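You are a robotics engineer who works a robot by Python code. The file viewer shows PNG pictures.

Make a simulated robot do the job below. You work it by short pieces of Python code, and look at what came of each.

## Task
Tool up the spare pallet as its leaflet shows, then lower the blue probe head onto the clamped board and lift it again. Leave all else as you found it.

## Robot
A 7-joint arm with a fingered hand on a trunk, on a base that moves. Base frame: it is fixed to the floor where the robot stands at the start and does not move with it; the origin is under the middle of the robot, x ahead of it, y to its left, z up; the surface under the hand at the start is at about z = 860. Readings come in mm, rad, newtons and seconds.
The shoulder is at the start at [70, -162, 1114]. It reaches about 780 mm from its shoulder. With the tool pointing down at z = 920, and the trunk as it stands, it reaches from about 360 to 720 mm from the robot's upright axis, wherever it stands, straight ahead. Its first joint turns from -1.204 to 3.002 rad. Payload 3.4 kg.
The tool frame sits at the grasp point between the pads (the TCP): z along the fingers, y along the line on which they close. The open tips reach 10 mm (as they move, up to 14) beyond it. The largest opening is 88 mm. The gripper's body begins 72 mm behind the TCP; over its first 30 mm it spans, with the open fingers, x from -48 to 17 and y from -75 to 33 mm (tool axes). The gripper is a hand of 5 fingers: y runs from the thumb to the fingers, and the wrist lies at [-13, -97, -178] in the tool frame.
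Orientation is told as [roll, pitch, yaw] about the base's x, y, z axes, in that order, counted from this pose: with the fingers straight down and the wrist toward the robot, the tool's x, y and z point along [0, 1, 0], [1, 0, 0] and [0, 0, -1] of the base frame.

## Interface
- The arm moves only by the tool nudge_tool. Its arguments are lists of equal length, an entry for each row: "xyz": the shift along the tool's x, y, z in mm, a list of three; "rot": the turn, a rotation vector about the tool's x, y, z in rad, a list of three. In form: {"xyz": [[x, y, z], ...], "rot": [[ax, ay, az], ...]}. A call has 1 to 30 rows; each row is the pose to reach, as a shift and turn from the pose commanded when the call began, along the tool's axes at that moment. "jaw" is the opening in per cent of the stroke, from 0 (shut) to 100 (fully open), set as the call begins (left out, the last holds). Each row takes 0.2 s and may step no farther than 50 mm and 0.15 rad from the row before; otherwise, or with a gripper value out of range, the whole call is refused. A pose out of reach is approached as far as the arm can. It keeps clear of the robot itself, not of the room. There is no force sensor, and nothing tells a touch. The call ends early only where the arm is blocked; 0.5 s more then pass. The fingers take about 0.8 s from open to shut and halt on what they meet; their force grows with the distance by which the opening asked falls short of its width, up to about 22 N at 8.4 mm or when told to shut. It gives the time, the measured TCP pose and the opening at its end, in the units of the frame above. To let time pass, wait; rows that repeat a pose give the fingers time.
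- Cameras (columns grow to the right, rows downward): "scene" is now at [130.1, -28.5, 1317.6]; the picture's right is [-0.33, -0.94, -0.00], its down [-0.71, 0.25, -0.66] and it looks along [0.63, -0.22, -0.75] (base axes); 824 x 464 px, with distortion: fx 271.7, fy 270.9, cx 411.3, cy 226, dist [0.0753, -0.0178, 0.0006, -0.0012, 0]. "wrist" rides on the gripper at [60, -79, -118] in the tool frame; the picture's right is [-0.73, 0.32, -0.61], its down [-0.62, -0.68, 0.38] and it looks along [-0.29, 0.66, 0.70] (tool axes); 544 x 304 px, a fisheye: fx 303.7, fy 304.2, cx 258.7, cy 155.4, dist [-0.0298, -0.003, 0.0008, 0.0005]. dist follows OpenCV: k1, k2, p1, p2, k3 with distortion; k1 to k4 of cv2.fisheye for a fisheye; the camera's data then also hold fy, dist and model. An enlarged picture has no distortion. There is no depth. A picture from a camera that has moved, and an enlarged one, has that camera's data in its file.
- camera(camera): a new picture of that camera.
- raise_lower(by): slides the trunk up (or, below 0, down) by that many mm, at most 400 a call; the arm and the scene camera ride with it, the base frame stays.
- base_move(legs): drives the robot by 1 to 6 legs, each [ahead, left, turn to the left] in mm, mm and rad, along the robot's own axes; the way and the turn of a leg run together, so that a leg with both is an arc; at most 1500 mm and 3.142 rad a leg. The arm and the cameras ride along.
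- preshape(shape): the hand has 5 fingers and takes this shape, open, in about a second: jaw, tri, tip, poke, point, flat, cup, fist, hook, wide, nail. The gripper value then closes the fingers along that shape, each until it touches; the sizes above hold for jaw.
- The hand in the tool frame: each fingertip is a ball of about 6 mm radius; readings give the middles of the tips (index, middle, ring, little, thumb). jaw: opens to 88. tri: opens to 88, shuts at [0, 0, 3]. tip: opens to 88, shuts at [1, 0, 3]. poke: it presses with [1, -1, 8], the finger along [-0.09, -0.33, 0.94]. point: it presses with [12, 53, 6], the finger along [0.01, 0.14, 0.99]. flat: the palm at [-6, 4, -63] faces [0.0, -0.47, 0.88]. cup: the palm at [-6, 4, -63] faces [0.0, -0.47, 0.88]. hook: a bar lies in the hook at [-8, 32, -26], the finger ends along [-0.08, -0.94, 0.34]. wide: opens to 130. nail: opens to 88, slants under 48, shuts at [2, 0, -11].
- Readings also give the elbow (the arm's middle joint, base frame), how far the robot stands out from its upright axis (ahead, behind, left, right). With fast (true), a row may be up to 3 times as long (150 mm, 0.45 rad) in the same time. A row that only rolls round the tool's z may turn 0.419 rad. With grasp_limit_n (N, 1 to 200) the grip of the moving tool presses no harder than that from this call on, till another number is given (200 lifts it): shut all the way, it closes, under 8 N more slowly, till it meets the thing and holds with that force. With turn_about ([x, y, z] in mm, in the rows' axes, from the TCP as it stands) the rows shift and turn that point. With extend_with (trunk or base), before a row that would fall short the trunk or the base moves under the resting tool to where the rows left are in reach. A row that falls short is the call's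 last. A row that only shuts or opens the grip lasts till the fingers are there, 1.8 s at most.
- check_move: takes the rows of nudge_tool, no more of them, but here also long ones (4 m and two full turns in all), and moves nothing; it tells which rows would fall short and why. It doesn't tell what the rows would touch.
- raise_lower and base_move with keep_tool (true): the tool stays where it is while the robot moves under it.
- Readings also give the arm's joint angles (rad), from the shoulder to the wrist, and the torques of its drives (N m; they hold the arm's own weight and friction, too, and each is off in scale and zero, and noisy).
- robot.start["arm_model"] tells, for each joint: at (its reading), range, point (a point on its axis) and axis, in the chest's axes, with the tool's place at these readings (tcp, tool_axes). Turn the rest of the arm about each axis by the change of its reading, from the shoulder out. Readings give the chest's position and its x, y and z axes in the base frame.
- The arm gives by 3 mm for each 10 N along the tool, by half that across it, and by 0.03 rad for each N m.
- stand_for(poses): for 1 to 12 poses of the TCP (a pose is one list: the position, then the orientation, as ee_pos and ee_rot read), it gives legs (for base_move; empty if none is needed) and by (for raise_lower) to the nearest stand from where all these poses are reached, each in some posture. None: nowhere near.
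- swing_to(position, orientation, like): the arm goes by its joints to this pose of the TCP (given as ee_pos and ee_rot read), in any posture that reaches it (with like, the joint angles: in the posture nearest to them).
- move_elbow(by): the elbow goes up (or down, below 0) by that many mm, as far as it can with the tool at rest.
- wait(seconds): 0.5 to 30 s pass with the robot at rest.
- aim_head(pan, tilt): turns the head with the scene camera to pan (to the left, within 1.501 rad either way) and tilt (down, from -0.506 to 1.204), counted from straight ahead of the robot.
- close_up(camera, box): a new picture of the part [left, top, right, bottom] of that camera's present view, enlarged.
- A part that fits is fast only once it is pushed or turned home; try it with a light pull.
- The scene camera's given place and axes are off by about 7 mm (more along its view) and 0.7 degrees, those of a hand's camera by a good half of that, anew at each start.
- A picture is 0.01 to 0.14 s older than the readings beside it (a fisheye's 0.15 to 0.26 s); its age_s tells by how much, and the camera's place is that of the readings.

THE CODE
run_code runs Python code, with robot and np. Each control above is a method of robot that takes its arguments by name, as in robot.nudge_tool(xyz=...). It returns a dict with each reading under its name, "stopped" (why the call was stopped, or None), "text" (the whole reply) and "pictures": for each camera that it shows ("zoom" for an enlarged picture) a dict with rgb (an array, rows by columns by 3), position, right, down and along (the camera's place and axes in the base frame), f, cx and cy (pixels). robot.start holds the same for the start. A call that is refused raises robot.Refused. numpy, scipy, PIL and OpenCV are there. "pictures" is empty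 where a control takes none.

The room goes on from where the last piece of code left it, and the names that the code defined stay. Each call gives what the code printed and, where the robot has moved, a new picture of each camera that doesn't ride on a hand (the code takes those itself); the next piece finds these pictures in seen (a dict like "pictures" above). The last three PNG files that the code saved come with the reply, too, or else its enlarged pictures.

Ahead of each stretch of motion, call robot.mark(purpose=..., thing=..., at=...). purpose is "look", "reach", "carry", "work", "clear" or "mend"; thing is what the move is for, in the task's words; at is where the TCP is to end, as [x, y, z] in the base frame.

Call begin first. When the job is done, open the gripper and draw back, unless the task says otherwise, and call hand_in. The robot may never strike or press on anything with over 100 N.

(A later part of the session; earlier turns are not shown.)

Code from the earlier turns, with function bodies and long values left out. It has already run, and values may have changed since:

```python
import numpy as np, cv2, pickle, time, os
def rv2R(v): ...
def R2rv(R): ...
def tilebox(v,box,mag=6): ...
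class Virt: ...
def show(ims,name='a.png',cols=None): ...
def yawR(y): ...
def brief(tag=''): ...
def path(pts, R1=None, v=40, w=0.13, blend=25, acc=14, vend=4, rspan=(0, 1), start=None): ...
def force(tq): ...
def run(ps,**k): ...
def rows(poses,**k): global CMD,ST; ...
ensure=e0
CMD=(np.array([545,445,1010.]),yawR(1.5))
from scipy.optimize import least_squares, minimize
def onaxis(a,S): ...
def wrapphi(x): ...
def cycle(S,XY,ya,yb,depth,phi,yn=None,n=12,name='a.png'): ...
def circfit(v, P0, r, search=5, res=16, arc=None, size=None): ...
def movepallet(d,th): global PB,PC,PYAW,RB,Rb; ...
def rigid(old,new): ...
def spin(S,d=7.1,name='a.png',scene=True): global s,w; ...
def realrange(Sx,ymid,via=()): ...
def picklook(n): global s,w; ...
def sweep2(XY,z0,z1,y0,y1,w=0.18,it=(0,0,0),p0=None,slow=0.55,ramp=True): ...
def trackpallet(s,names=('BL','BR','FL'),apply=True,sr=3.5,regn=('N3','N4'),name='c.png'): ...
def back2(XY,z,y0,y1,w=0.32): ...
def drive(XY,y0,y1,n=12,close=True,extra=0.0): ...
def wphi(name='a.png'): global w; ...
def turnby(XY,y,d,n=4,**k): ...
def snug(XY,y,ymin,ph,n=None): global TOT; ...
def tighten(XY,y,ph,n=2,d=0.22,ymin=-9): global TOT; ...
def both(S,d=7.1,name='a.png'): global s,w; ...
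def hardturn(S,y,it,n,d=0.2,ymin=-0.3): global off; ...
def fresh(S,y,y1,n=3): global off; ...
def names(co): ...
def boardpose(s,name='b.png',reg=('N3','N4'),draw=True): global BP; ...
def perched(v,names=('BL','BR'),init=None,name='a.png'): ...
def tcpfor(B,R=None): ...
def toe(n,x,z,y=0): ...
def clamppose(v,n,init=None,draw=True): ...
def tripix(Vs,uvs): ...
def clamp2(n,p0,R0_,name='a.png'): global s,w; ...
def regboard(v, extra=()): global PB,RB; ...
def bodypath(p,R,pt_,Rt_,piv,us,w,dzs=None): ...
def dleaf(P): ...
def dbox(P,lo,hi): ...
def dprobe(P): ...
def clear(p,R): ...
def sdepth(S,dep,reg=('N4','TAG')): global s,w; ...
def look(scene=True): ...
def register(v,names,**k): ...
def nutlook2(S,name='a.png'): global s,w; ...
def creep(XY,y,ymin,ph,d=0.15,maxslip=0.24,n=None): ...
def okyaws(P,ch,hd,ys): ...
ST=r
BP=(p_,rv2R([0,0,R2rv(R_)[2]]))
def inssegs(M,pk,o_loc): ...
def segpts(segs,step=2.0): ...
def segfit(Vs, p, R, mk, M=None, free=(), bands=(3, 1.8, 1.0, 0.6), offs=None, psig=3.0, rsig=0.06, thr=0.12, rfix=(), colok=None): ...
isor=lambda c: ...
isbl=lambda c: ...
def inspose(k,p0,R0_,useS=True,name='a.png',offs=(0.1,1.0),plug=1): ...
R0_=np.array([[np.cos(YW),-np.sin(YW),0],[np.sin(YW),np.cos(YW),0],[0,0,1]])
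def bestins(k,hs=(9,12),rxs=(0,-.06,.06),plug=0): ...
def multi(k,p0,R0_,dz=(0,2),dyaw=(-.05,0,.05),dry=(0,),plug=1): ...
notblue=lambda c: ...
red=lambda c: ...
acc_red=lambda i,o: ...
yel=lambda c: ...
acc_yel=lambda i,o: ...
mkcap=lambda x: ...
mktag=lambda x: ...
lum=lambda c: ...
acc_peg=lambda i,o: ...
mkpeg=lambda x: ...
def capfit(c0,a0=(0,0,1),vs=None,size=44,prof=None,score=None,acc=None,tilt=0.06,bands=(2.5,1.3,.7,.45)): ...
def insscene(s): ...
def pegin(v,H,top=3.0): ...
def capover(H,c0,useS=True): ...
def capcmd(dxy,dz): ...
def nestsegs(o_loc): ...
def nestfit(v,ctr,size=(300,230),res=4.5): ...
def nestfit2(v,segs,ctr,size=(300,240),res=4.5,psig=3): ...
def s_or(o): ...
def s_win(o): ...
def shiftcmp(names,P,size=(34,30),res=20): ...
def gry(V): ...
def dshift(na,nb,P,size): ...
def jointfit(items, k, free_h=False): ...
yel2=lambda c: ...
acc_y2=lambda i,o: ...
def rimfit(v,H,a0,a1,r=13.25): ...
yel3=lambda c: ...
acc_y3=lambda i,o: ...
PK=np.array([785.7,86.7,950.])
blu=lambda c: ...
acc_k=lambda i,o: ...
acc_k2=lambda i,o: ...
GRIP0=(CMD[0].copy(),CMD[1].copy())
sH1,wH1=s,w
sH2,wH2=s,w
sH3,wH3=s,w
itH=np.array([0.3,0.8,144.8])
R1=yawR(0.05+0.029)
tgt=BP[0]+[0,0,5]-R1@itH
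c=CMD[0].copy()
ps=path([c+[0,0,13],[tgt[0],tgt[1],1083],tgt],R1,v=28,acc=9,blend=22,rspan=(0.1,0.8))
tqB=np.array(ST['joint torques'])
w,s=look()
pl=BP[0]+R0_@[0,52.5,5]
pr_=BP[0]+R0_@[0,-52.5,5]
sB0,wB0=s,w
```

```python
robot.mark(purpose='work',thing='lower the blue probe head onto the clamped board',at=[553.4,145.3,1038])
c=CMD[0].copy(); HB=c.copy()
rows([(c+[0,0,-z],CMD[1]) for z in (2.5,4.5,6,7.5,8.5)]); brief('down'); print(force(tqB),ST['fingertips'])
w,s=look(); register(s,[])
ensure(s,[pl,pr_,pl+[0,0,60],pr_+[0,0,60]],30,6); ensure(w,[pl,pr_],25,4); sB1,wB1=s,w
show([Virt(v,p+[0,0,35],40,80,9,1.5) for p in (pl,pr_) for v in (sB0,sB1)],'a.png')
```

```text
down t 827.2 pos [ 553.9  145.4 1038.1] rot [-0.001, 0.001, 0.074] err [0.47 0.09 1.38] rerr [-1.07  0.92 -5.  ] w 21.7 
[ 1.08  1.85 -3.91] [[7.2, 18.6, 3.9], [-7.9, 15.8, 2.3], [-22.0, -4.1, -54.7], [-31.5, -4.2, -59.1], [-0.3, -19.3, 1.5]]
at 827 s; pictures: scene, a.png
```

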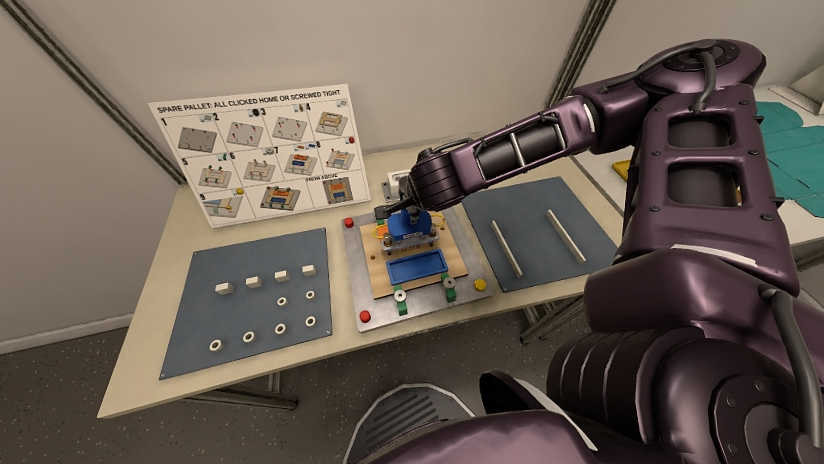

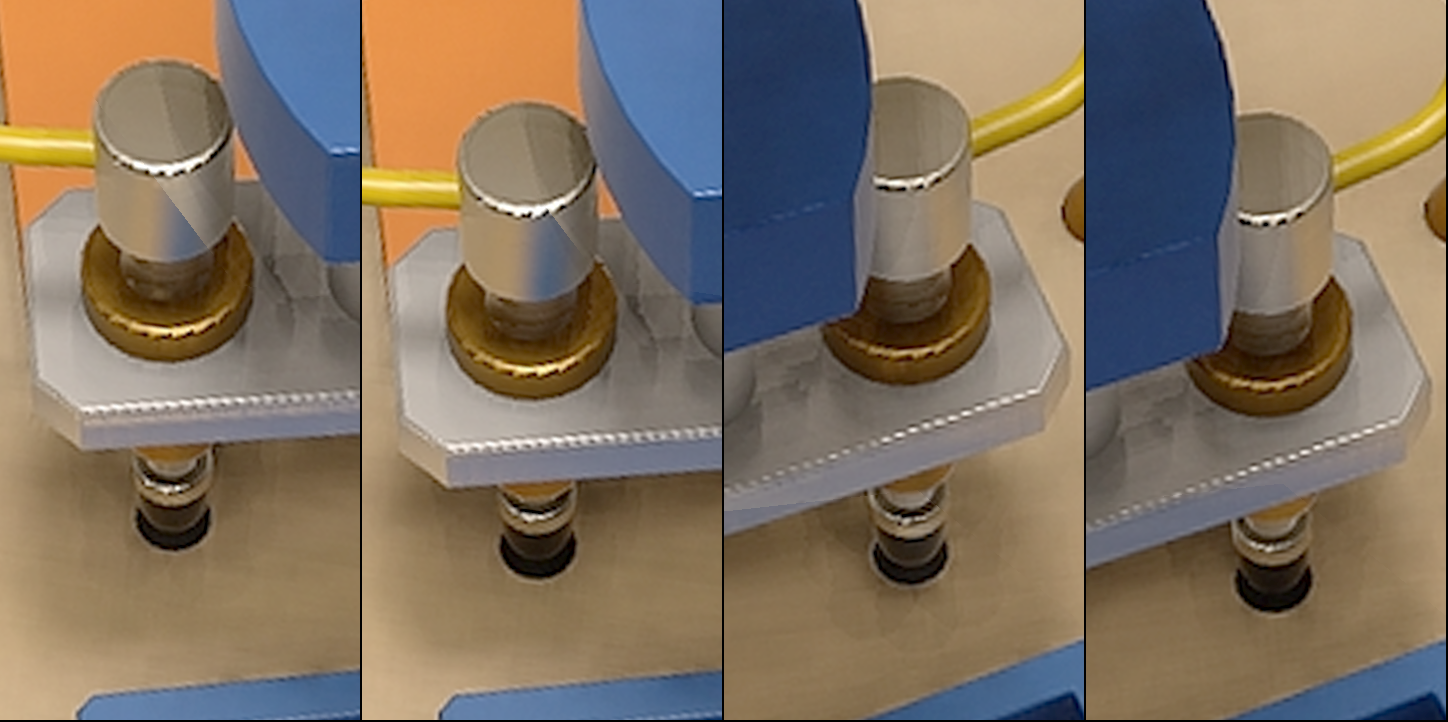

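```python
rows([(HB+[0,0,-z],CMD[1]) for z in (10,11.5,13,13.5)]); brief('down'); print(force(tqB),ST['fingertips'])
w,s=look(); register(s,[])
ensure(s,[pl,pr_,pl+[0,0,60],pr_+[0,0,60]],30,6); ensure(w,[pl,pr_],25,4); sB2,wB2=s,w
show([Virt(v,p+[0,0,35],40,80,9,1.5) for p in (pl,pr_) for v in (sB1,sB2)],'a.png')
```

```text
down t 828.1 pos [ 553.9  144.8 1035.9] rot [-0.003, 0.001, 0.074] err [ 0.47 -0.51  4.18] rerr [-3.07  0.77 -5.  ] w 21.7 
[ 0.89  1.99 -7.63] [[6.8, 19.2, 2.3], [-7.9, 15.8, 2.3], [-22.0, -4.1, -54.7], [-31.5, -4.2, -59.1], [-1.2, -20.1, 1.1]]
at 828 s; pictures: scene, a.png
```

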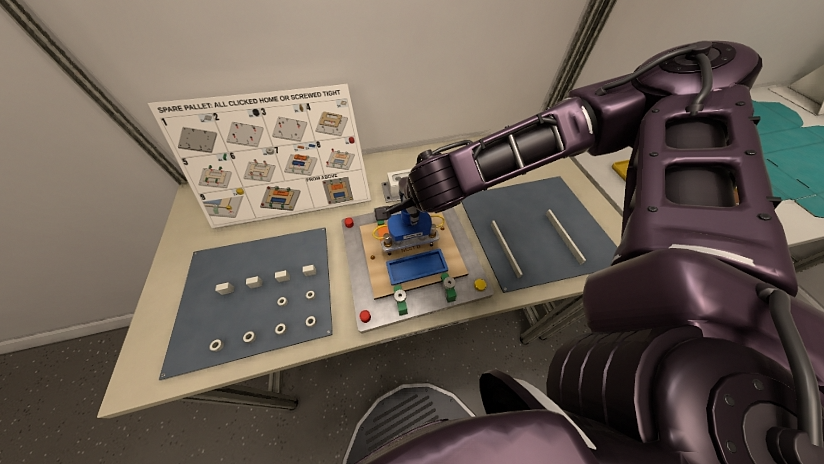

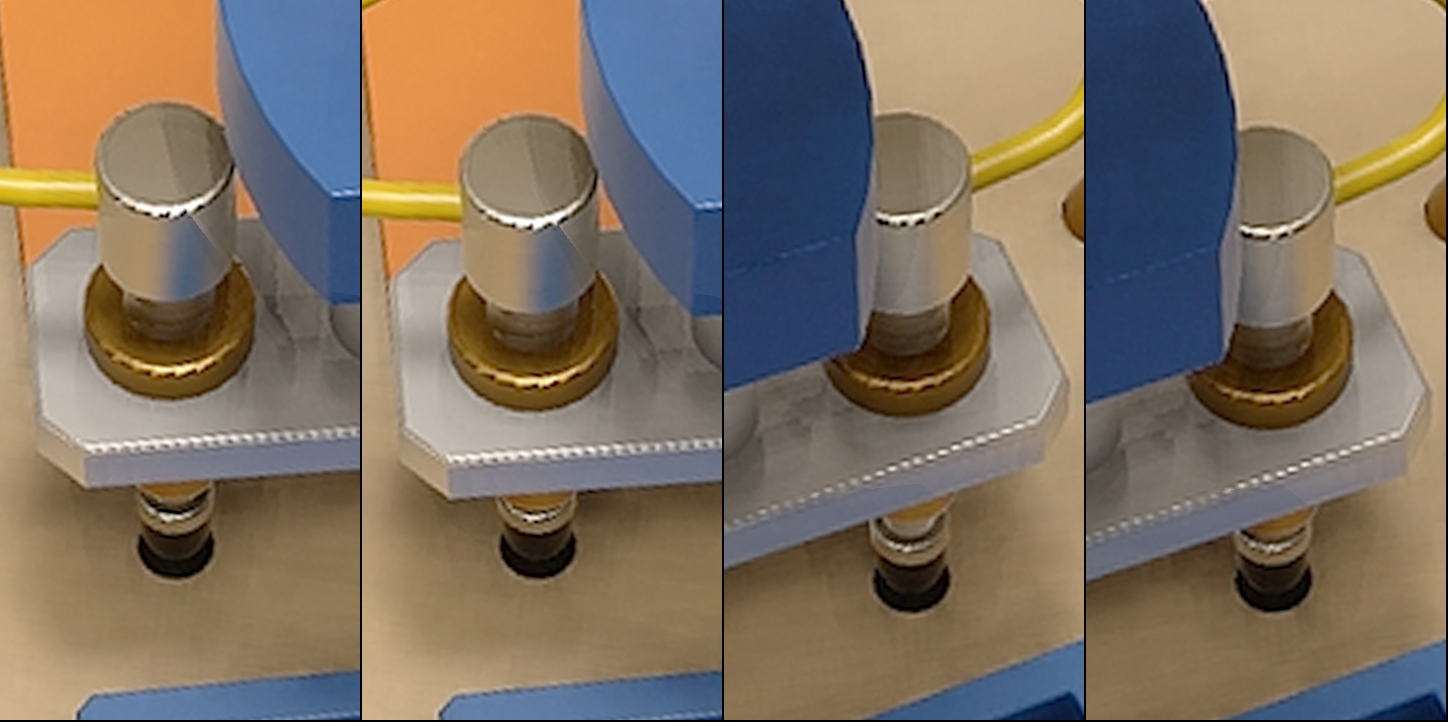

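```python
ST=robot.wait(seconds=1.5)
robot.mark(purpose='carry',thing='lift the blue probe head and return it to its stand',at=[float(x) for x in GRIP0[0]])
c=HB.copy(); ps=[(c+[0,0,z],CMD[1]) for z in (-8,0)]
tgt=GRIP0[0]+[0,0,50]
ps+=path([[c[0],c[1],1084],[tgt[0],tgt[1],1084],tgt],GRIP0[1],v=28,acc=9,blend=22,rspan=(0.15,0.8),start=ps[-1]); print(len(ps))
run(ps); brief('hover'); tqS=np.array(ST['joint torques'])
w,s=look(); register(s,[]); ensure(s,[PK+[0,dy,dz] for dy in (-55,0,55) for dz in (-35,30)],34,6); tilebox(w,[0,60,300,304],mag=3); sH4,wH4=s,w
show([Virt(s,PK+[0,0,15],190,170,4.5,1.5),Virt(w,np.array([785.8,86.8,975+32.]),170,170,4.5,1.5)],'a.png')
```

```text
16
hover t 833.9 pos [ 785.1   86.2 1063.8] rot [-0.003, 0.003, 0.052] err [-0.58  0.59  2.3 ] rerr [-3.15  2.84  2.  ] w 21.3
at 834 s; pictures: scene, a.png
```

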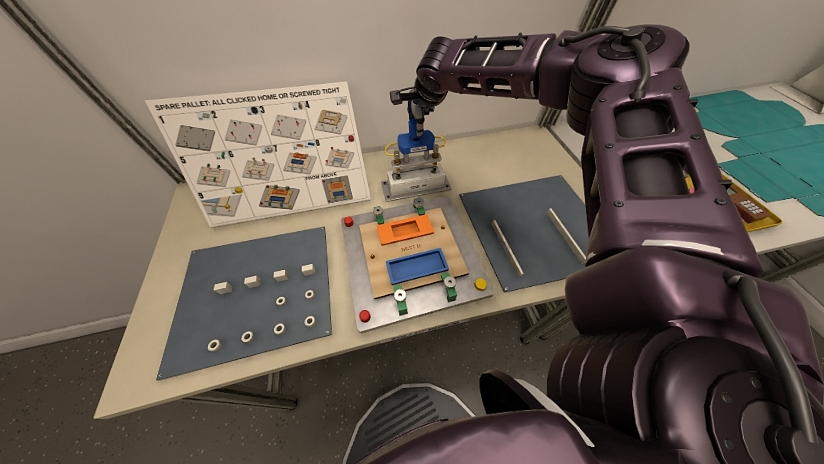

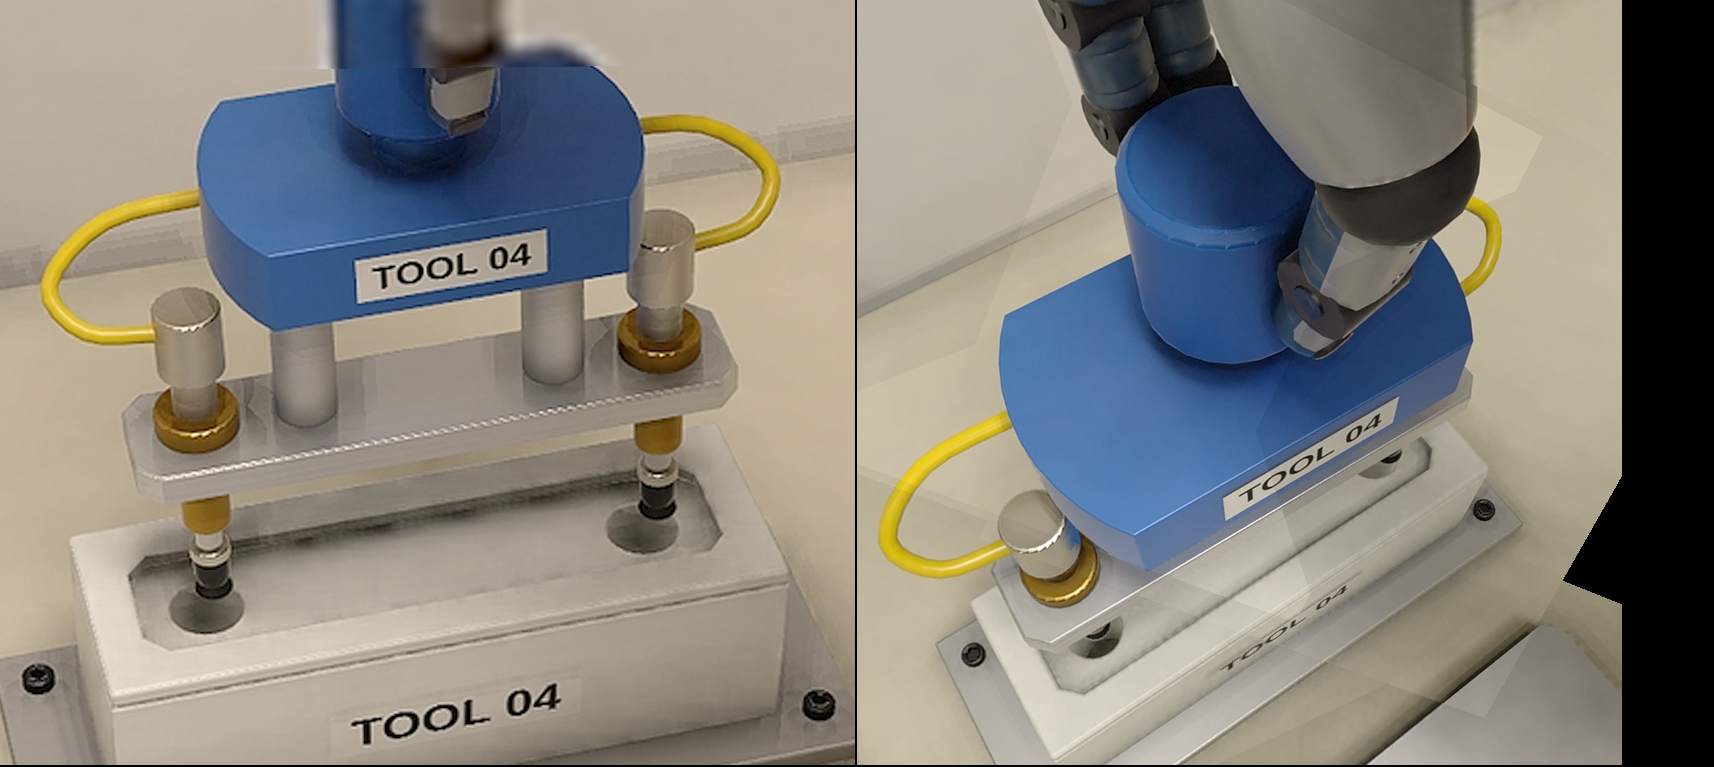

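```python
RH=rv2R([0,0,0.05]); OH=np.array([786.1,86.7,916.5])
hp=lambda x,y,z:np.array([OH[0],OH[1],0])+RH@[x,y,z]
HEADK={'lab1':hp(-28,14,972),'lab2':hp(-28,-14,972),'NTL':hp(-28,37.8,981.6),'NTR':hp(-28,-38,981.6),'NBL':hp(-28,37.8,962.6),'FTL':hp(28,37.5,981.6),'PL':hp(0,52.5,949.5),'PR':hp(0,-52.5,949.5),'BL':hp(-4,53,921),'BR':hp(-4,-52,921),'CL':hp(-14,64,916.5),'CR':hp(-14,-64,916.5),'postL':hp(-5,29,917.5),'postR':hp(-5,-27,917.5)}
STK={'txt':hp(-26,0,886),'scL':hp(23,92,867),'scR':hp(-32,-88,867),'SNL':hp(-26,79,908),'SNR':hp(-26,-79,908)}
def pmatch(va,Pa,vb,Pb,size=13,res=10,sr=6):
    A=Virt(va,Pa,size,size,res,1); B=Virt(vb,Pb,size+2*sr,size+2*sr,res,1)
    f=lambda V:(lambda g:g-cv2.GaussianBlur(g,(0,0),14))(cv2.GaussianBlur(np.log(np.asarray(V.raw,np.float32)+12),(0,0),1.6))
    m=cv2.matchTemplate(f(B),f(A),cv2.TM_CCOEFF_NORMED); j,i=np.unravel_index(m.argmax(),m.shape)
    if min(i,j)<1 or i>=m.shape[1]-1 or j>=m.shape[0]-1: return None
    sub=lambda a,b,c:(a-c)/(2*(a-2*b+c)); du=i+sub(*m[j,i-1:i+2])-(m.shape[1]-1)/2; dv=j+sub(*m[j-1:j+2,i])-(m.shape[0]-1)/2
    return B,B.pix(Pb[None])[0]+[du,dv],float(m.max())
def headpose(s,w,dz,ref=None,thr=0.72,verbose=True):
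    ref=ref or (sH1,wH1); x=np.zeros(12); x[2]=dz
    T=lambda x,P:OH+x[:3]+rv2R(x[3:6]/100)@(P-OH)
    for sr in (6,2.5):
        ob=[]
        for i,(va,vb) in enumerate(zip(ref,(s,w))):
            for k,P in list(HEADK.items())+list(STK.items()):
                Q=(T(x,P) if k in HEADK else P)+x[6+3*i:9+3*i]; r=pmatch(va,P,vb,Q,sr=sr)
                if r and r[2]>thr: ob.append((i,k,P,)+r)
        def res(x): return np.array([(B.pix(((T(x,P) if k in HEADK else P)+x[6+3*i:9+3*i])[None])[0]-uv)/10 for i,k,P,B,uv,c in ob])
        s_=least_squares(lambda u:np.r_[res(x+u-1).ravel()/.15,(x+u-1)[6:9]/.3,(x+u-1)[9:]/1.5],np.ones(12),diff_step=1e-3,loss='soft_l1'); x=x+s_.x-1
    if verbose: print([(('s','w')[o[0]],o[1],round(o[5],2),round(float(np.linalg.norm(e)),2)) for o,e in zip(ob,res(x))])
    sd=np.sqrt(np.diag(np.linalg.pinv(s_.jac.T@s_.jac)))
    print('plate',x[:3],'rot mrad',x[3:6]*10,'offs',x[6:],'sd',sd[:6])
    print('tips',T(x,hp(0,52.5,867))-hp(0,52.5,867),T(x,hp(0,-52.5,867))-hp(0,-52.5,867))
    return x[:3].copy(),rv2R(x[3:6]/100)
headpose(sH2,wH2,16); headpose(sH3,wH3,58); dP,dR=headpose(sH4,wH4,51)
```

```text
[('s', 'lab1', 0.95, 0.11), ('s', 'lab2', 0.96, 0.14), ('s', 'NTL', 0.91, 0.01), ('s', 'NTR', 0.94, 0.62), ('s', 'NBL', 0.83, 0.1), ('s', 'FTL', 0.93, 0.12), ('s', 'PL', 0.91, 0.09), ('s', 'PR', 0.87, 0.18), ('s', 'BL', 0.9, 0.08), ('s', 'BR', 0.85, 0.13), ('s', 'postL', 0.9, 0.14), ('s', 'postR', 0.88, 0.13), ('s', 'txt', 0.97, 0.06), ('s', 'scL', 0.94, 0.06), ('s', 'scR', 0.94, 0.03), ('s', 'SNL', 0.94, 0.1), ('s', 'SNR', 0.88, 0.01), ('w', 'lab1', 0.8, 0.1), ('w', 'lab2', 0.89, 0.09), ('w', 'NTL', 0.74, 0.35), ('w', 'NTR', 0.97, 0.18), ('w', 'FTL', 0.99, 0.12), ('w', 'PL', 0.91, 0.2), ('w', 'PR', 0.97, 0.19), ('w', 'BL', 0.96, 0.25), ('w', 'BR',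 0.93, 0.11), ('w', 'CL', 0.8, 2.42), ('w', 'postL', 0.79, 0.19), ('w', 'postR', 0.93, 0.17), ('w', 'txt', 0.98, 0.02), ('w', 'scL', 0.95, 0.23), ('w', 'scR', 0.93, 0.38), ('w', 'SNL', 0.93, 0.47)]
plate [-0.93  0.01 15.41] rot mrad [-5.55  4.06  9.42] offs [-0.02  0.01  0.14 -0.35  0.04  0.2 ] sd [0.18 0.09 0.21 0.12 0.15 0.12]
tips [-1.63 -0.3  15.13] [-0.64 -0.24 15.69]
[('s', 'lab1', 0.94, 0.08), ('s', 'lab2', 0.94, 0.06), ('s', 'NTL', 0.93, 0.24), ('s', 'NTR', 0.8, 0.12), ('s', 'NBL', 0.81, 0.31), ('s', 'FTL', 0.76, 0.35), ('s', 'PL', 0.77, 0.15), ('s', 'PR', 0.72, 0.26), ('s', 'BL', 0.87, 0.14), ('s', 'BR', 0.78, 0.36), ('s', 'postL', 0.86, 0.08), ('s', 'postR', 0.84, 0.19), ('s', 'txt', 0.97, 0.09), ('s', 'scL', 0.94, 0.09), ('s', 'scR', 0.94, 0.08), ('s', 'SNL', 0.94, 0.11), ('s', 'SNR', 0.84, 0.06), ('w', 'lab1', 0.87, 0.16), ('w', 'lab2', 0.76, 0.07), ('w', 'NTL', 0.76, 0.18), ('w', 'NTR', 0.97, 0.11), ('w', 'FTL', 0.99, 0.21), ('w', 'PL', 0.91, 0.33), ('w', 'PR', 0.96, 0.45), ('w', 'BL', 0.96, 0.33), ('w', 'BR', 0.92, 0.18), ('w', 'postL', 0.76, 0.31), ('w', 'postR', 0.94, 0.16), ('w', 'txt', 0.87, 0.41), ('w', 'scL', 0.94, 1.84), ('w', 'scR', 0.92, 1.57), ('w', 'SNL', 0.84, 2.64)]
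plate [-0.81  0.71 57.85] rot mrad [-8.65  2.46 10.01] offs [ 0.06  0.14  0.09  0.87 -0.78 -0.3 ] sd [0.42 0.14 0.38 0.14 0.18 0.14]
tips [-1.46  0.25 57.4 ] [-0.41  0.31 58.3 ]
[('s', 'lab1', 0.91, 0.1), ('s', 'lab2', 0.91, 0.1), ('s', 'NTL', 0.93, 0.12), ('s', 'NBL', 0.73, 0.1), ('s', 'FTL', 0.92, 0.25), ('s', 'PL', 0.79, 0.23), ('s', 'BL', 0.85, 0.15), ('s', 'BR', 0.76, 0.36), ('s', 'postL', 0.85, 0.28), ('s', 'postR', 0.8, 0.42), ('s', 'txt', 0.98, 0.04), ('s', 'scL', 0.95, 0.05), ('s', 'scR', 0.96, 0.04), ('s', 'SNL', 0.91, 0.11), ('s', 'SNR', 0.83, 0.09), ('w', 'lab1', 0.8, 0.23), ('w', 'NTR', 0.95, 0.71), ('w', 'FTL', 0.98, 0.23), ('w', 'PL', 0.88, 0.07), ('w', 'PR', 0.97, 2.49), ('w', 'BL', 0.95, 0.08), ('w', 'BR', 0.9, 2.3), ('w', 'postR', 0.95, 2.45), ('w', 'txt', 0.86, 0.39), ('w', 'scL', 0.93, 0.28), ('w', 'scR', 0.91, 0.87), ('w', 'SNL', 0.84, 1.28)]
plate [-1.96  0.04 49.02] rot mrad [-28.35  12.66 -29.52] offs [-0.09  0.09  0.14 -0.61  0.68  0.04] sd [0.36 0.14 0.33 0.22 0.22 0.28]
tips [-1.07 -1.32 47.58] [-4.14 -1.39 50.51]
at 834 s; pictures: none, as the robot has not moved
```

```python
def headcmd(dP,dR,h,C=None,k=1.0,xy=(0,0)):
    C=C or CMD; Q=rv2R(-R2rv(dR)*k); tgt=OH+np.array([xy[0]+(1-k)*dP[0],xy[1]+(1-k)*dP[1],h])
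    return tgt+Q@(C[0]-(OH+dP)),Q@C[1]
ps=[headcmd(dP,dR,48.5,k=.6),headcmd(dP,dR,46)]+[headcmd(dP,dR,h) for h in (40,31,21,13,8.5)]
rows(ps); brief('in'); print(force(tqS))
w,s=look(); register(s,[]); ensure(s,[PK+[0,dy,dz] for dy in (-55,0,55) for dz in (-40,20)],32,6); tilebox(w,[0,60,300,304],mag=3); sH5,wH5=s,w
dP,dR=headpose(s,w,8.5)
show([Virt(s,PK+[0,0,-5],190,150,4.5,1.5),Virt(w,np.array([785.8,86.8,965.]),170,150,4.5,1.5)],'a.png')
```

```text
in t 835.6 pos [ 786.8   79.4 1037.4] rot [0.028, -0.024, 0.076] err [ 0.3  -3.48 16.48] rerr [ 1.27 -9.46 -3.32] w 22.6 
[ -1.14   5.51 -25.86]
[('s', 'txt', 0.99, 0.01), ('s', 'scL', 0.96, 0.02), ('s', 'scR', 0.95, 0.02), ('s', 'SNL', 0.95, 0.06), ('s', 'SNR', 0.89, 0.04), ('w', 'CL', 0.78, 0.0), ('w', 'scL', 0.91, 0.08), ('w', 'scR', 0.92, 0.36), ('w', 'SNL', 0.85, 0.72)]
plate [-0.58 -0.62  9.  ] rot mrad [ -8.5  -10.59  33.5 ] offs [ 0.   -0.02  0.05 -0.62  0.11 -2.06] sd [0.14 0.19 0.05 0.03 0.01 0.09]
tips [-1.81 -1.15  8.53] [ 1.7  -0.92  9.49]
at 836 s; pictures: scene, a.png
```

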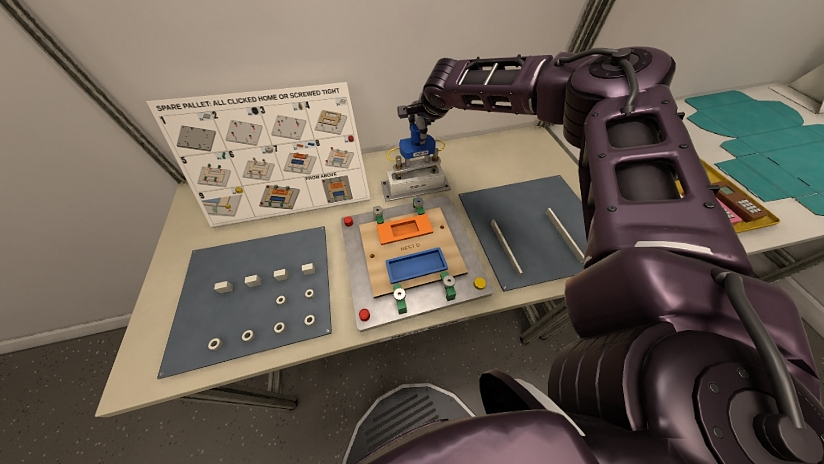

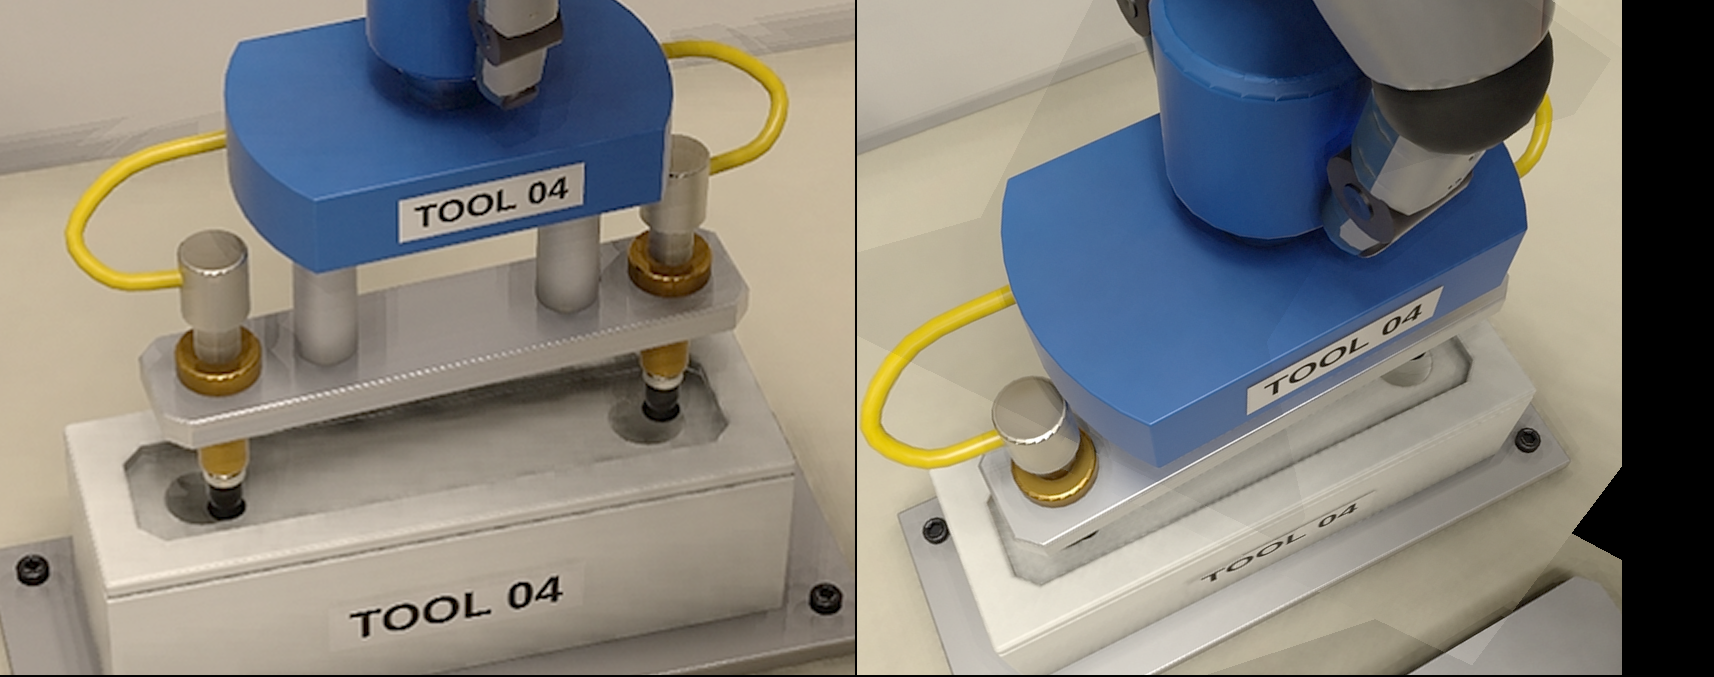

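```python
robot.mark(purpose='mend',thing='blue probe head back into its stand',at=[float(x) for x in GRIP0[0]])
c=CMD[0].copy(); R1=rv2R([0,-0.012,0])@yawR(0.07)
ps=[(np.array([c[0],c[1]-1,1038]),CMD[1]),(np.array([c[0],c[1]-1,1048]),CMD[1]),(np.array([c[0],c[1],1056]),CMD[1]),(np.array([786.5,85.5,1058]),rv2R([0.012,0,0])@R1),(np.array([786.5,86.5,1058]),R1)]
rows(ps); brief('hover'); tqS=np.array(ST['joint torques']); print(ST['fingertips'])
w,s=look(); register(s,[]); ensure(s,[PK+[0,dy,dz] for dy in (-55,0,55) for dz in (-35,30)],34,6); tilebox(w,[0,60,300,304],mag=3); sH6,wH6=s,w
dP,dR=headpose(s,w,46)
show([Virt(s,PK+[0,0,5],190,160,4.5,1.5),Virt(w,np.array([785.8,86.8,985.]),170,160,4.5,1.5)],'a.png')
```

```text
hover t 837.1 pos [ 787.5   85.3 1059.1] rot [0.002, -0.009, 0.072] err [ 1.  -1.2  1.1] rerr [2.62 3.16 2.02] w 22.0 
[[8.9, 18.1, 3.3], [-8.3, 14.5, 2.1], [-22.0, -4.1, -54.7], [-31.5, -4.2, -59.1], [-3.6, -21.0, 2.0]]
[('s', 'lab1', 0.86, 0.61), ('s', 'lab2', 0.89, 0.58), ('s', 'NTL', 0.85, 0.2), ('s', 'NBL', 0.76, 0.33), ('s', 'FTL', 0.92, 0.62), ('s', 'PL', 0.73, 0.47), ('s', 'BL', 0.82, 0.28), ('s', 'BR', 0.75, 0.39), ('s', 'postL', 0.83, 0.09), ('s', 'postR', 0.84, 0.13), ('s', 'txt', 0.99, 0.09), ('s', 'scL', 0.94, 0.14), ('s', 'scR', 0.95, 0.1), ('s', 'SNL', 0.94, 0.18), ('s', 'SNR', 0.84, 0.1), ('w', 'lab1', 0.73, 0.23), ('w', 'NTR', 0.95, 0.28), ('w', 'FTL', 0.97, 0.33), ('w', 'PL', 0.83, 0.4), ('w', 'PR', 0.82, 3.19), ('w', 'BL', 0.9, 1.03), ('w', 'BR', 0.82, 0.51), ('w', 'txt', 0.91, 0.59), ('w', 'scL', 0.94, 0.38), ('w', 'scR', 0.92, 1.23), ('w', 'SNL', 0.85, 0.84)]
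plate [-0.04 -0.93 53.29] rot mrad [-46.63   3.31  49.93] offs [-0.1  -0.15  0.03  0.09  0.57  0.35] sd [0.3  0.13 0.29 0.23 0.24 0.24]
tips [-2.76 -3.49 50.91] [ 2.47 -2.99 55.77]
at 837 s; pictures: scene, a.png
```

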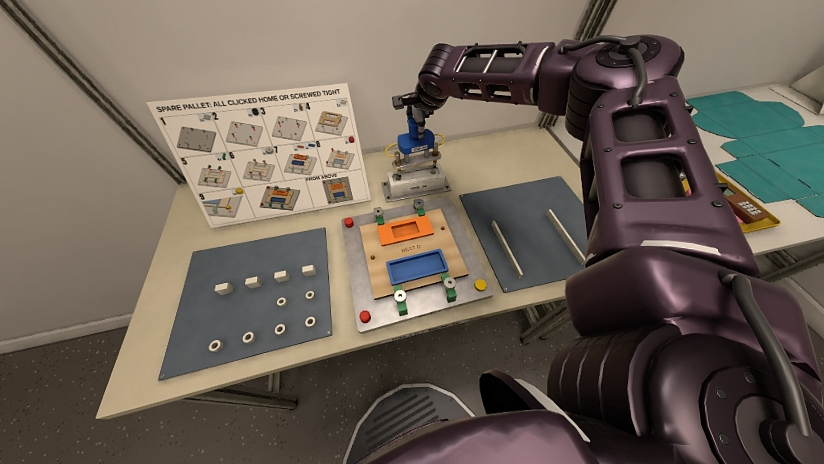

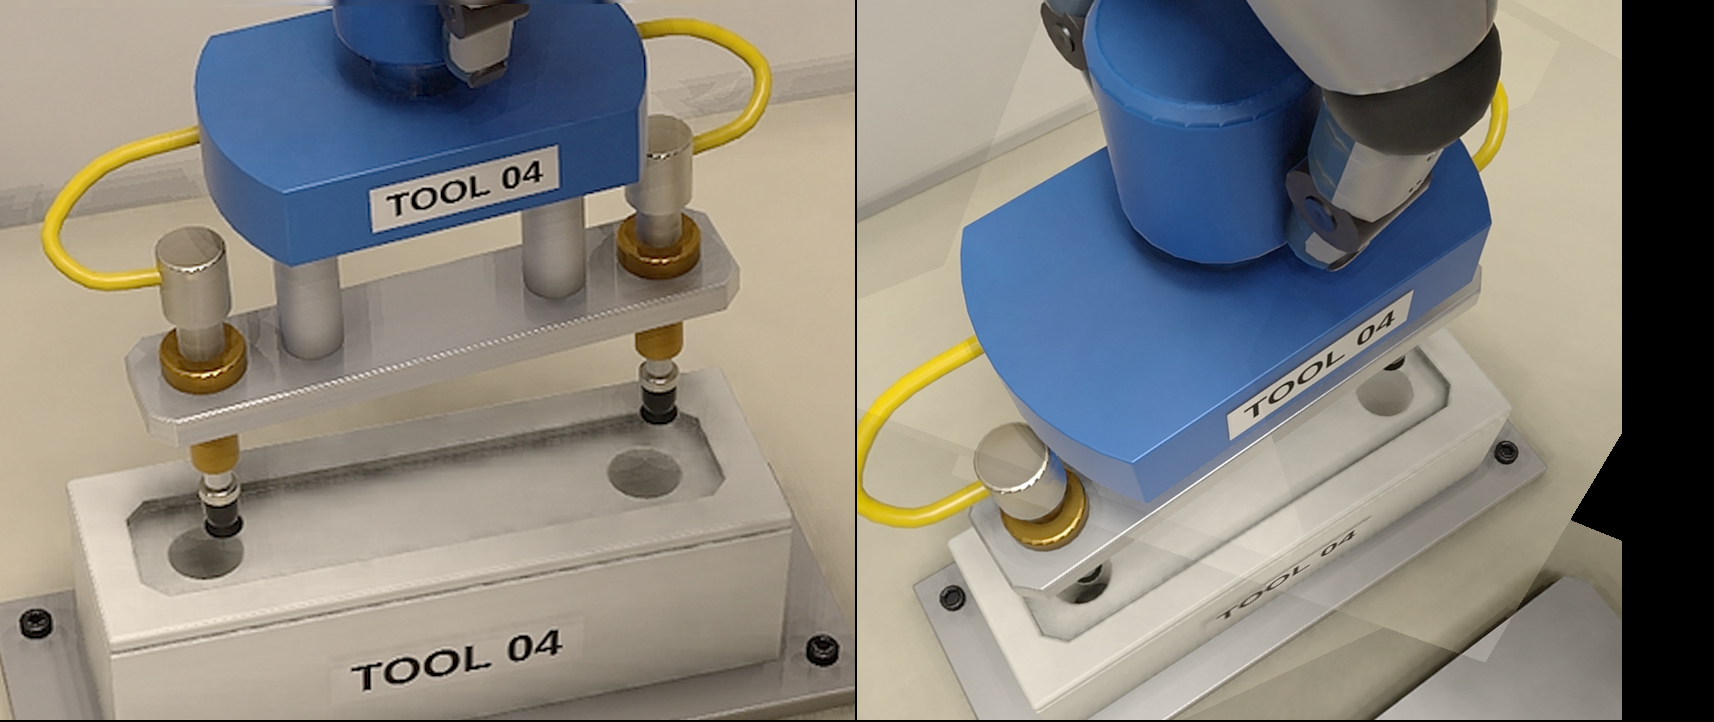

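```python
def headcmd2(dP,dR,h,xy,C=None,use=(0,1,1),k=1.0):
    C=C or CMD; Q=rv2R(-R2rv(dR)*np.array(use)*k); tgt=OH+np.array([xy[0]*k+(1-k)*dP[0],xy[1]*k+(1-k)*dP[1],h])
    return tgt+Q@(C[0]-(OH+dP)),Q@C[1]
ps=[headcmd2(dP,dR,50,(0,2.0),k=.6),headcmd2(dP,dR,46.5,(0,2.0)),headcmd2(dP,dR,44.5,(0,2.0))]
rows(ps); brief('hover'); print(force(tqS),ST['fingertips'])
w,s=look(); register(s,[]); ensure(s,[PK+[0,dy,dz] for dy in (-55,0,55) for dz in (-35,30)],34,6); tilebox(w,[0,60,300,304],mag=3); sH7,wH7=s,w
dP,dR=headpose(s,w,45,verbose=False)
show([Virt(s,PK+[0,0,5],190,160,4.5,1.5),Virt(w,np.array([785.8,86.8,975.]),170,160,4.5,1.5)],'a.png')
```

```text
hover t 838.0 pos [ 787.2   90.2 1051. ] rot [0.001, -0.012, 0.018] err [0.91 0.79 1.79] rerr [ 1.93  3.32 -2.05] w 21.6 
[ 2.17  0.19 -1.99] [[8.9, 18.1, 3.3], [-6.5, 14.7, 2.9], [-22.0, -4.1, -54.7], [-31.5, -4.2, -59.1], [-3.8, -19.5, 1.6]]
plate [-1.54  2.51 44.75] rot mrad [-41.71   8.41  21.83] offs [-0.05 -0.07  0.02 -0.81 -0.03 -1.61] sd [0.63 0.19 0.65 0.25 0.44 0.36]
tips [-3.09  0.32 42.63] [-0.78  0.55 46.95]
at 838 s; pictures: scene, a.png
```

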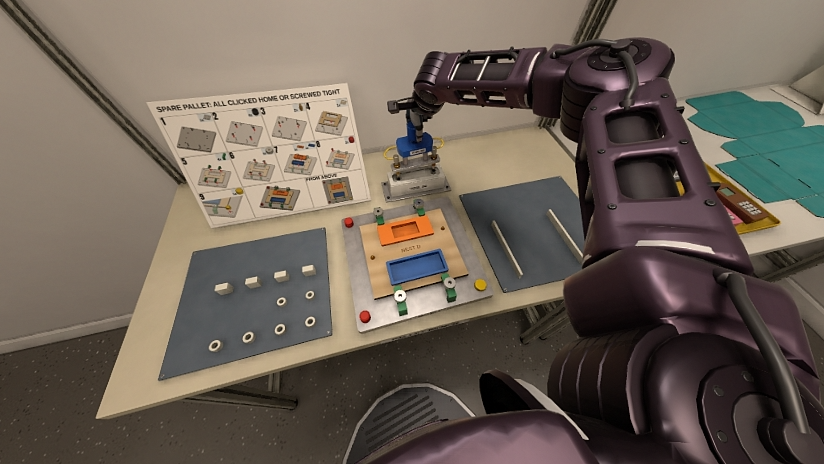

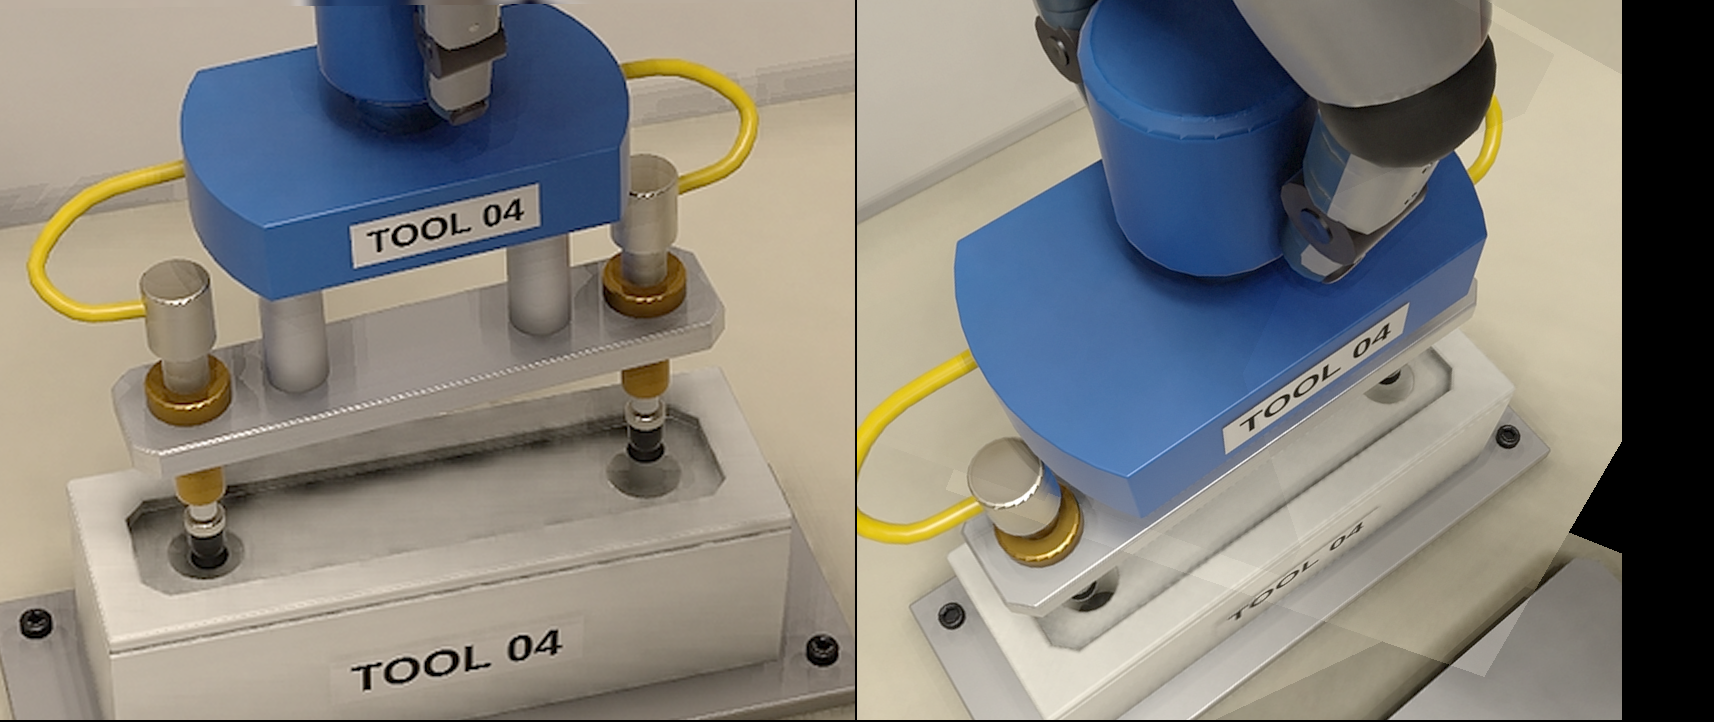

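```python
ps=[headcmd2(dP,dR,h,xy,use=(0,.5,1)) for h,xy in ((44,(0,2.3)),(42,(0,2.3)),(37,(0,2.3)),(29,(0,1.8)),(20,(0,1.0)),(13,(0,0.4)),(10,(0,0.3)))]
rows(ps); brief('in'); print(force(tqS),ST['fingertips'])
w,s=look(); register(s,[]); ensure(s,[PK+[0,dy,dz] for dy in (-55,0,55) for dz in (-40,20)],32,6); tilebox(w,[0,60,300,304],mag=3); sH8,wH8=s,w
dP,dR=headpose(s,w,10)
show([Virt(s,PK+[0,0,-10],190,150,4.5,1.5),Virt(w,np.array([785.8,86.8,955.]),170,150,4.5,1.5)],'a.png')
```

```text
in t 839.7 pos [ 787.7   87.4 1014.9] rot [0.0, -0.021, 0.001] err [0.24 0.22 0.43] rerr [ 1.03 -1.52  2.78] w 21.4 
[ 2.26 -0.15 -1.72] [[8.9, 18.1, 3.3], [-8.5, 15.1, 2.0], [-22.0, -4.1, -54.7], [-31.5, -4.2, -59.1], [-2.4, -19.8, 1.8]]
[('s', 'lab1', 0.95, 0.06), ('s', 'lab2', 0.96, 0.03), ('s', 'NTL', 0.94, 0.1), ('s', 'NTR', 0.88, 0.19), ('s', 'NBL', 0.75, 0.12), ('s', 'FTL', 0.95, 0.07), ('s', 'PL', 0.92, 0.12), ('s', 'BL', 0.92, 0.21), ('s', 'BR', 0.85, 0.1), ('s', 'postL', 0.91, 0.15), ('s', 'postR', 0.86, 0.1), ('s', 'txt', 0.98, 0.15), ('s', 'scL', 0.95, 0.17), ('s', 'scR', 0.96, 0.15), ('s', 'SNL', 0.95, 0.1), ('s', 'SNR', 0.87, 0.16), ('w', 'lab2', 0.76, 0.17), ('w', 'NTR', 0.96, 0.06), ('w', 'FTL', 0.97, 0.25), ('w', 'PL', 0.79, 0.24), ('w', 'PR', 0.85, 2.36), ('w', 'BL', 0.88, 0.04), ('w', 'BR', 0.84, 1.48), ('w', 'postR', 0.72, 1.12), ('w', 'scL', 0.94, 0.65), ('w', 'scR', 0.93, 1.83), ('w', 'SNL', 0.93, 0.67), ('w', 'SNR', 0.77, 2.28)]
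plate [0.64 0.85 9.23] rot mrad [-35.53   5.18  -2.15] offs [-0.03  0.23  0.01 -0.65 -0.12 -0.37] sd [0.2  0.14 0.23 0.14 0.17 0.14]
tips [ 0.49 -0.93  7.41] [ 0.27 -0.88 11.11]
at 840 s; pictures: scene, a.png
```

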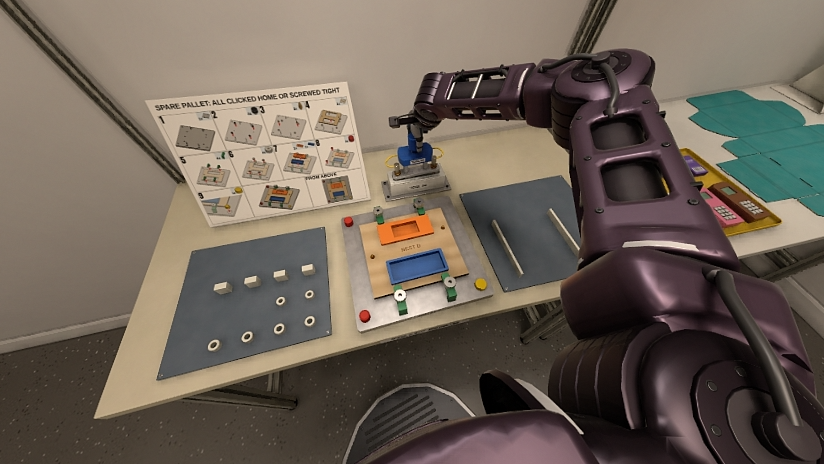

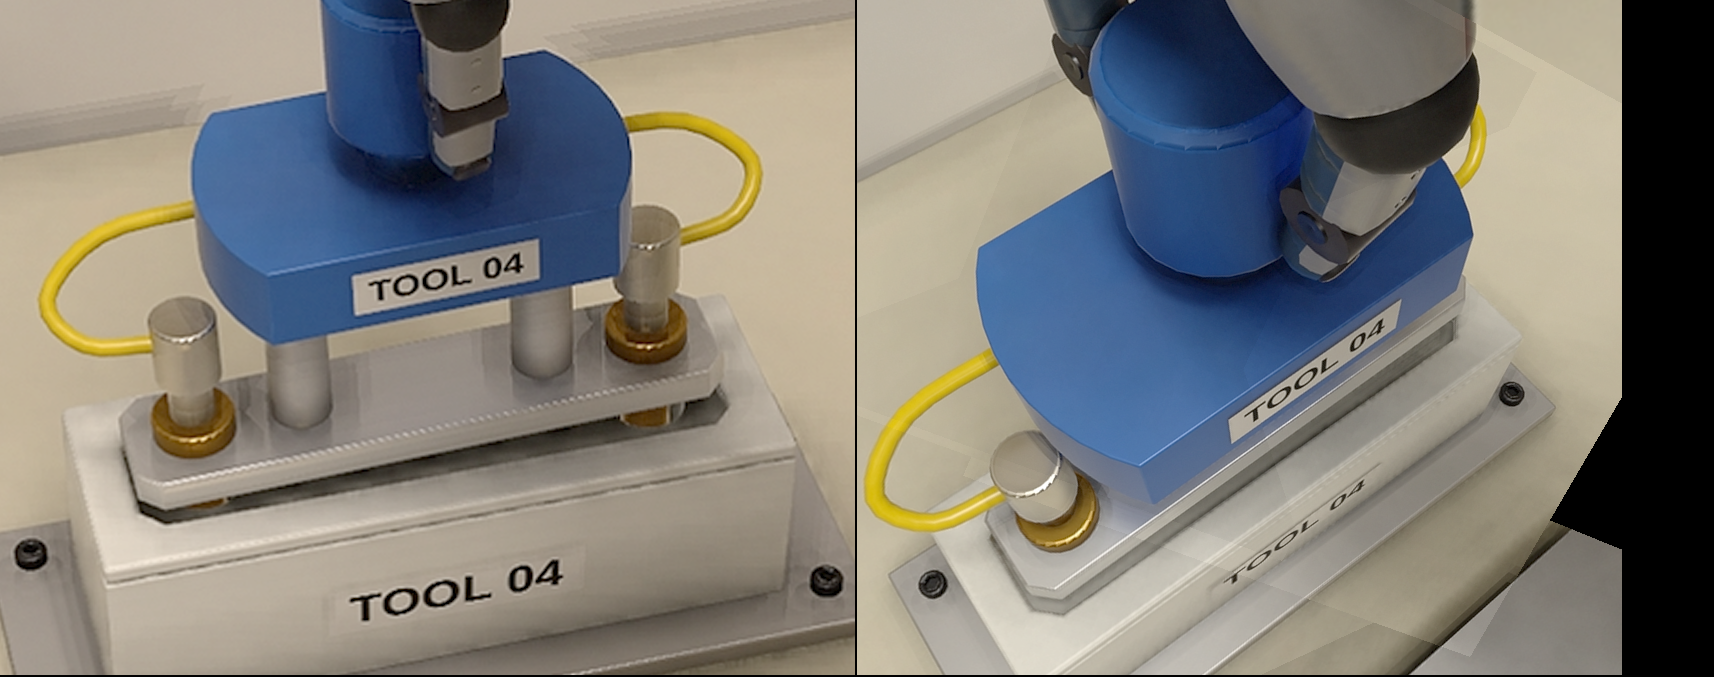

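```python
c=CMD[0].copy()
ps=[(c+d,CMD[1]) for d in ([-0.6,-0.4,-1.0],[-0.6,-0.45,-3],[-0.6,-0.5,-5],[-0.7,-0.7,-6.8],[-0.8,-2.2,-8.4],[-0.9,-3.4,-10])]
rows(ps); brief('down'); print(force(tqS),ST['fingertips'])
w,s=look(); register(s,[]); ensure(s,[PK+[0,dy,dz] for dy in (-55,0,55) for dz in (-45,10)],32,6); tilebox(w,[0,60,300,304],mag=3); sH9,wH9=s,w
dP,dR=headpose(s,w,0.5,verbose=False)
show([Virt(s,PK+[0,0,-10],190,150,4.5,1.5),Virt(w,np.array([785.8,86.8,955.]),170,150,4.5,1.5)],'a.png')
```

```text
down t 841.3 pos [ 785.7   83.6 1005.4] rot [0.002, -0.022, 0.001] err [-0.86 -0.18  0.93] rerr [ 3.03 -2.52  2.82] w 21.4 
[-2.21 -0.32 -1.12] [[8.9, 18.1, 3.3], [-8.5, 15.1, 2.0], [-22.0, -4.1, -54.7], [-31.5, -4.2, -59.1], [-2.4, -19.8, 1.8]]
plate [-0.21  0.34 -0.15] rot mrad [-5.06 -2.93 -3.22] offs [ 0.09 -0.02 -0.05 -2.56 -0.94  0.59] sd [0.17 0.09 0.2  0.12 0.16 0.13]
tips [ 0.1   0.1  -0.43] [-0.24  0.08  0.12]
at 841 s; pictures: scene, a.png
```

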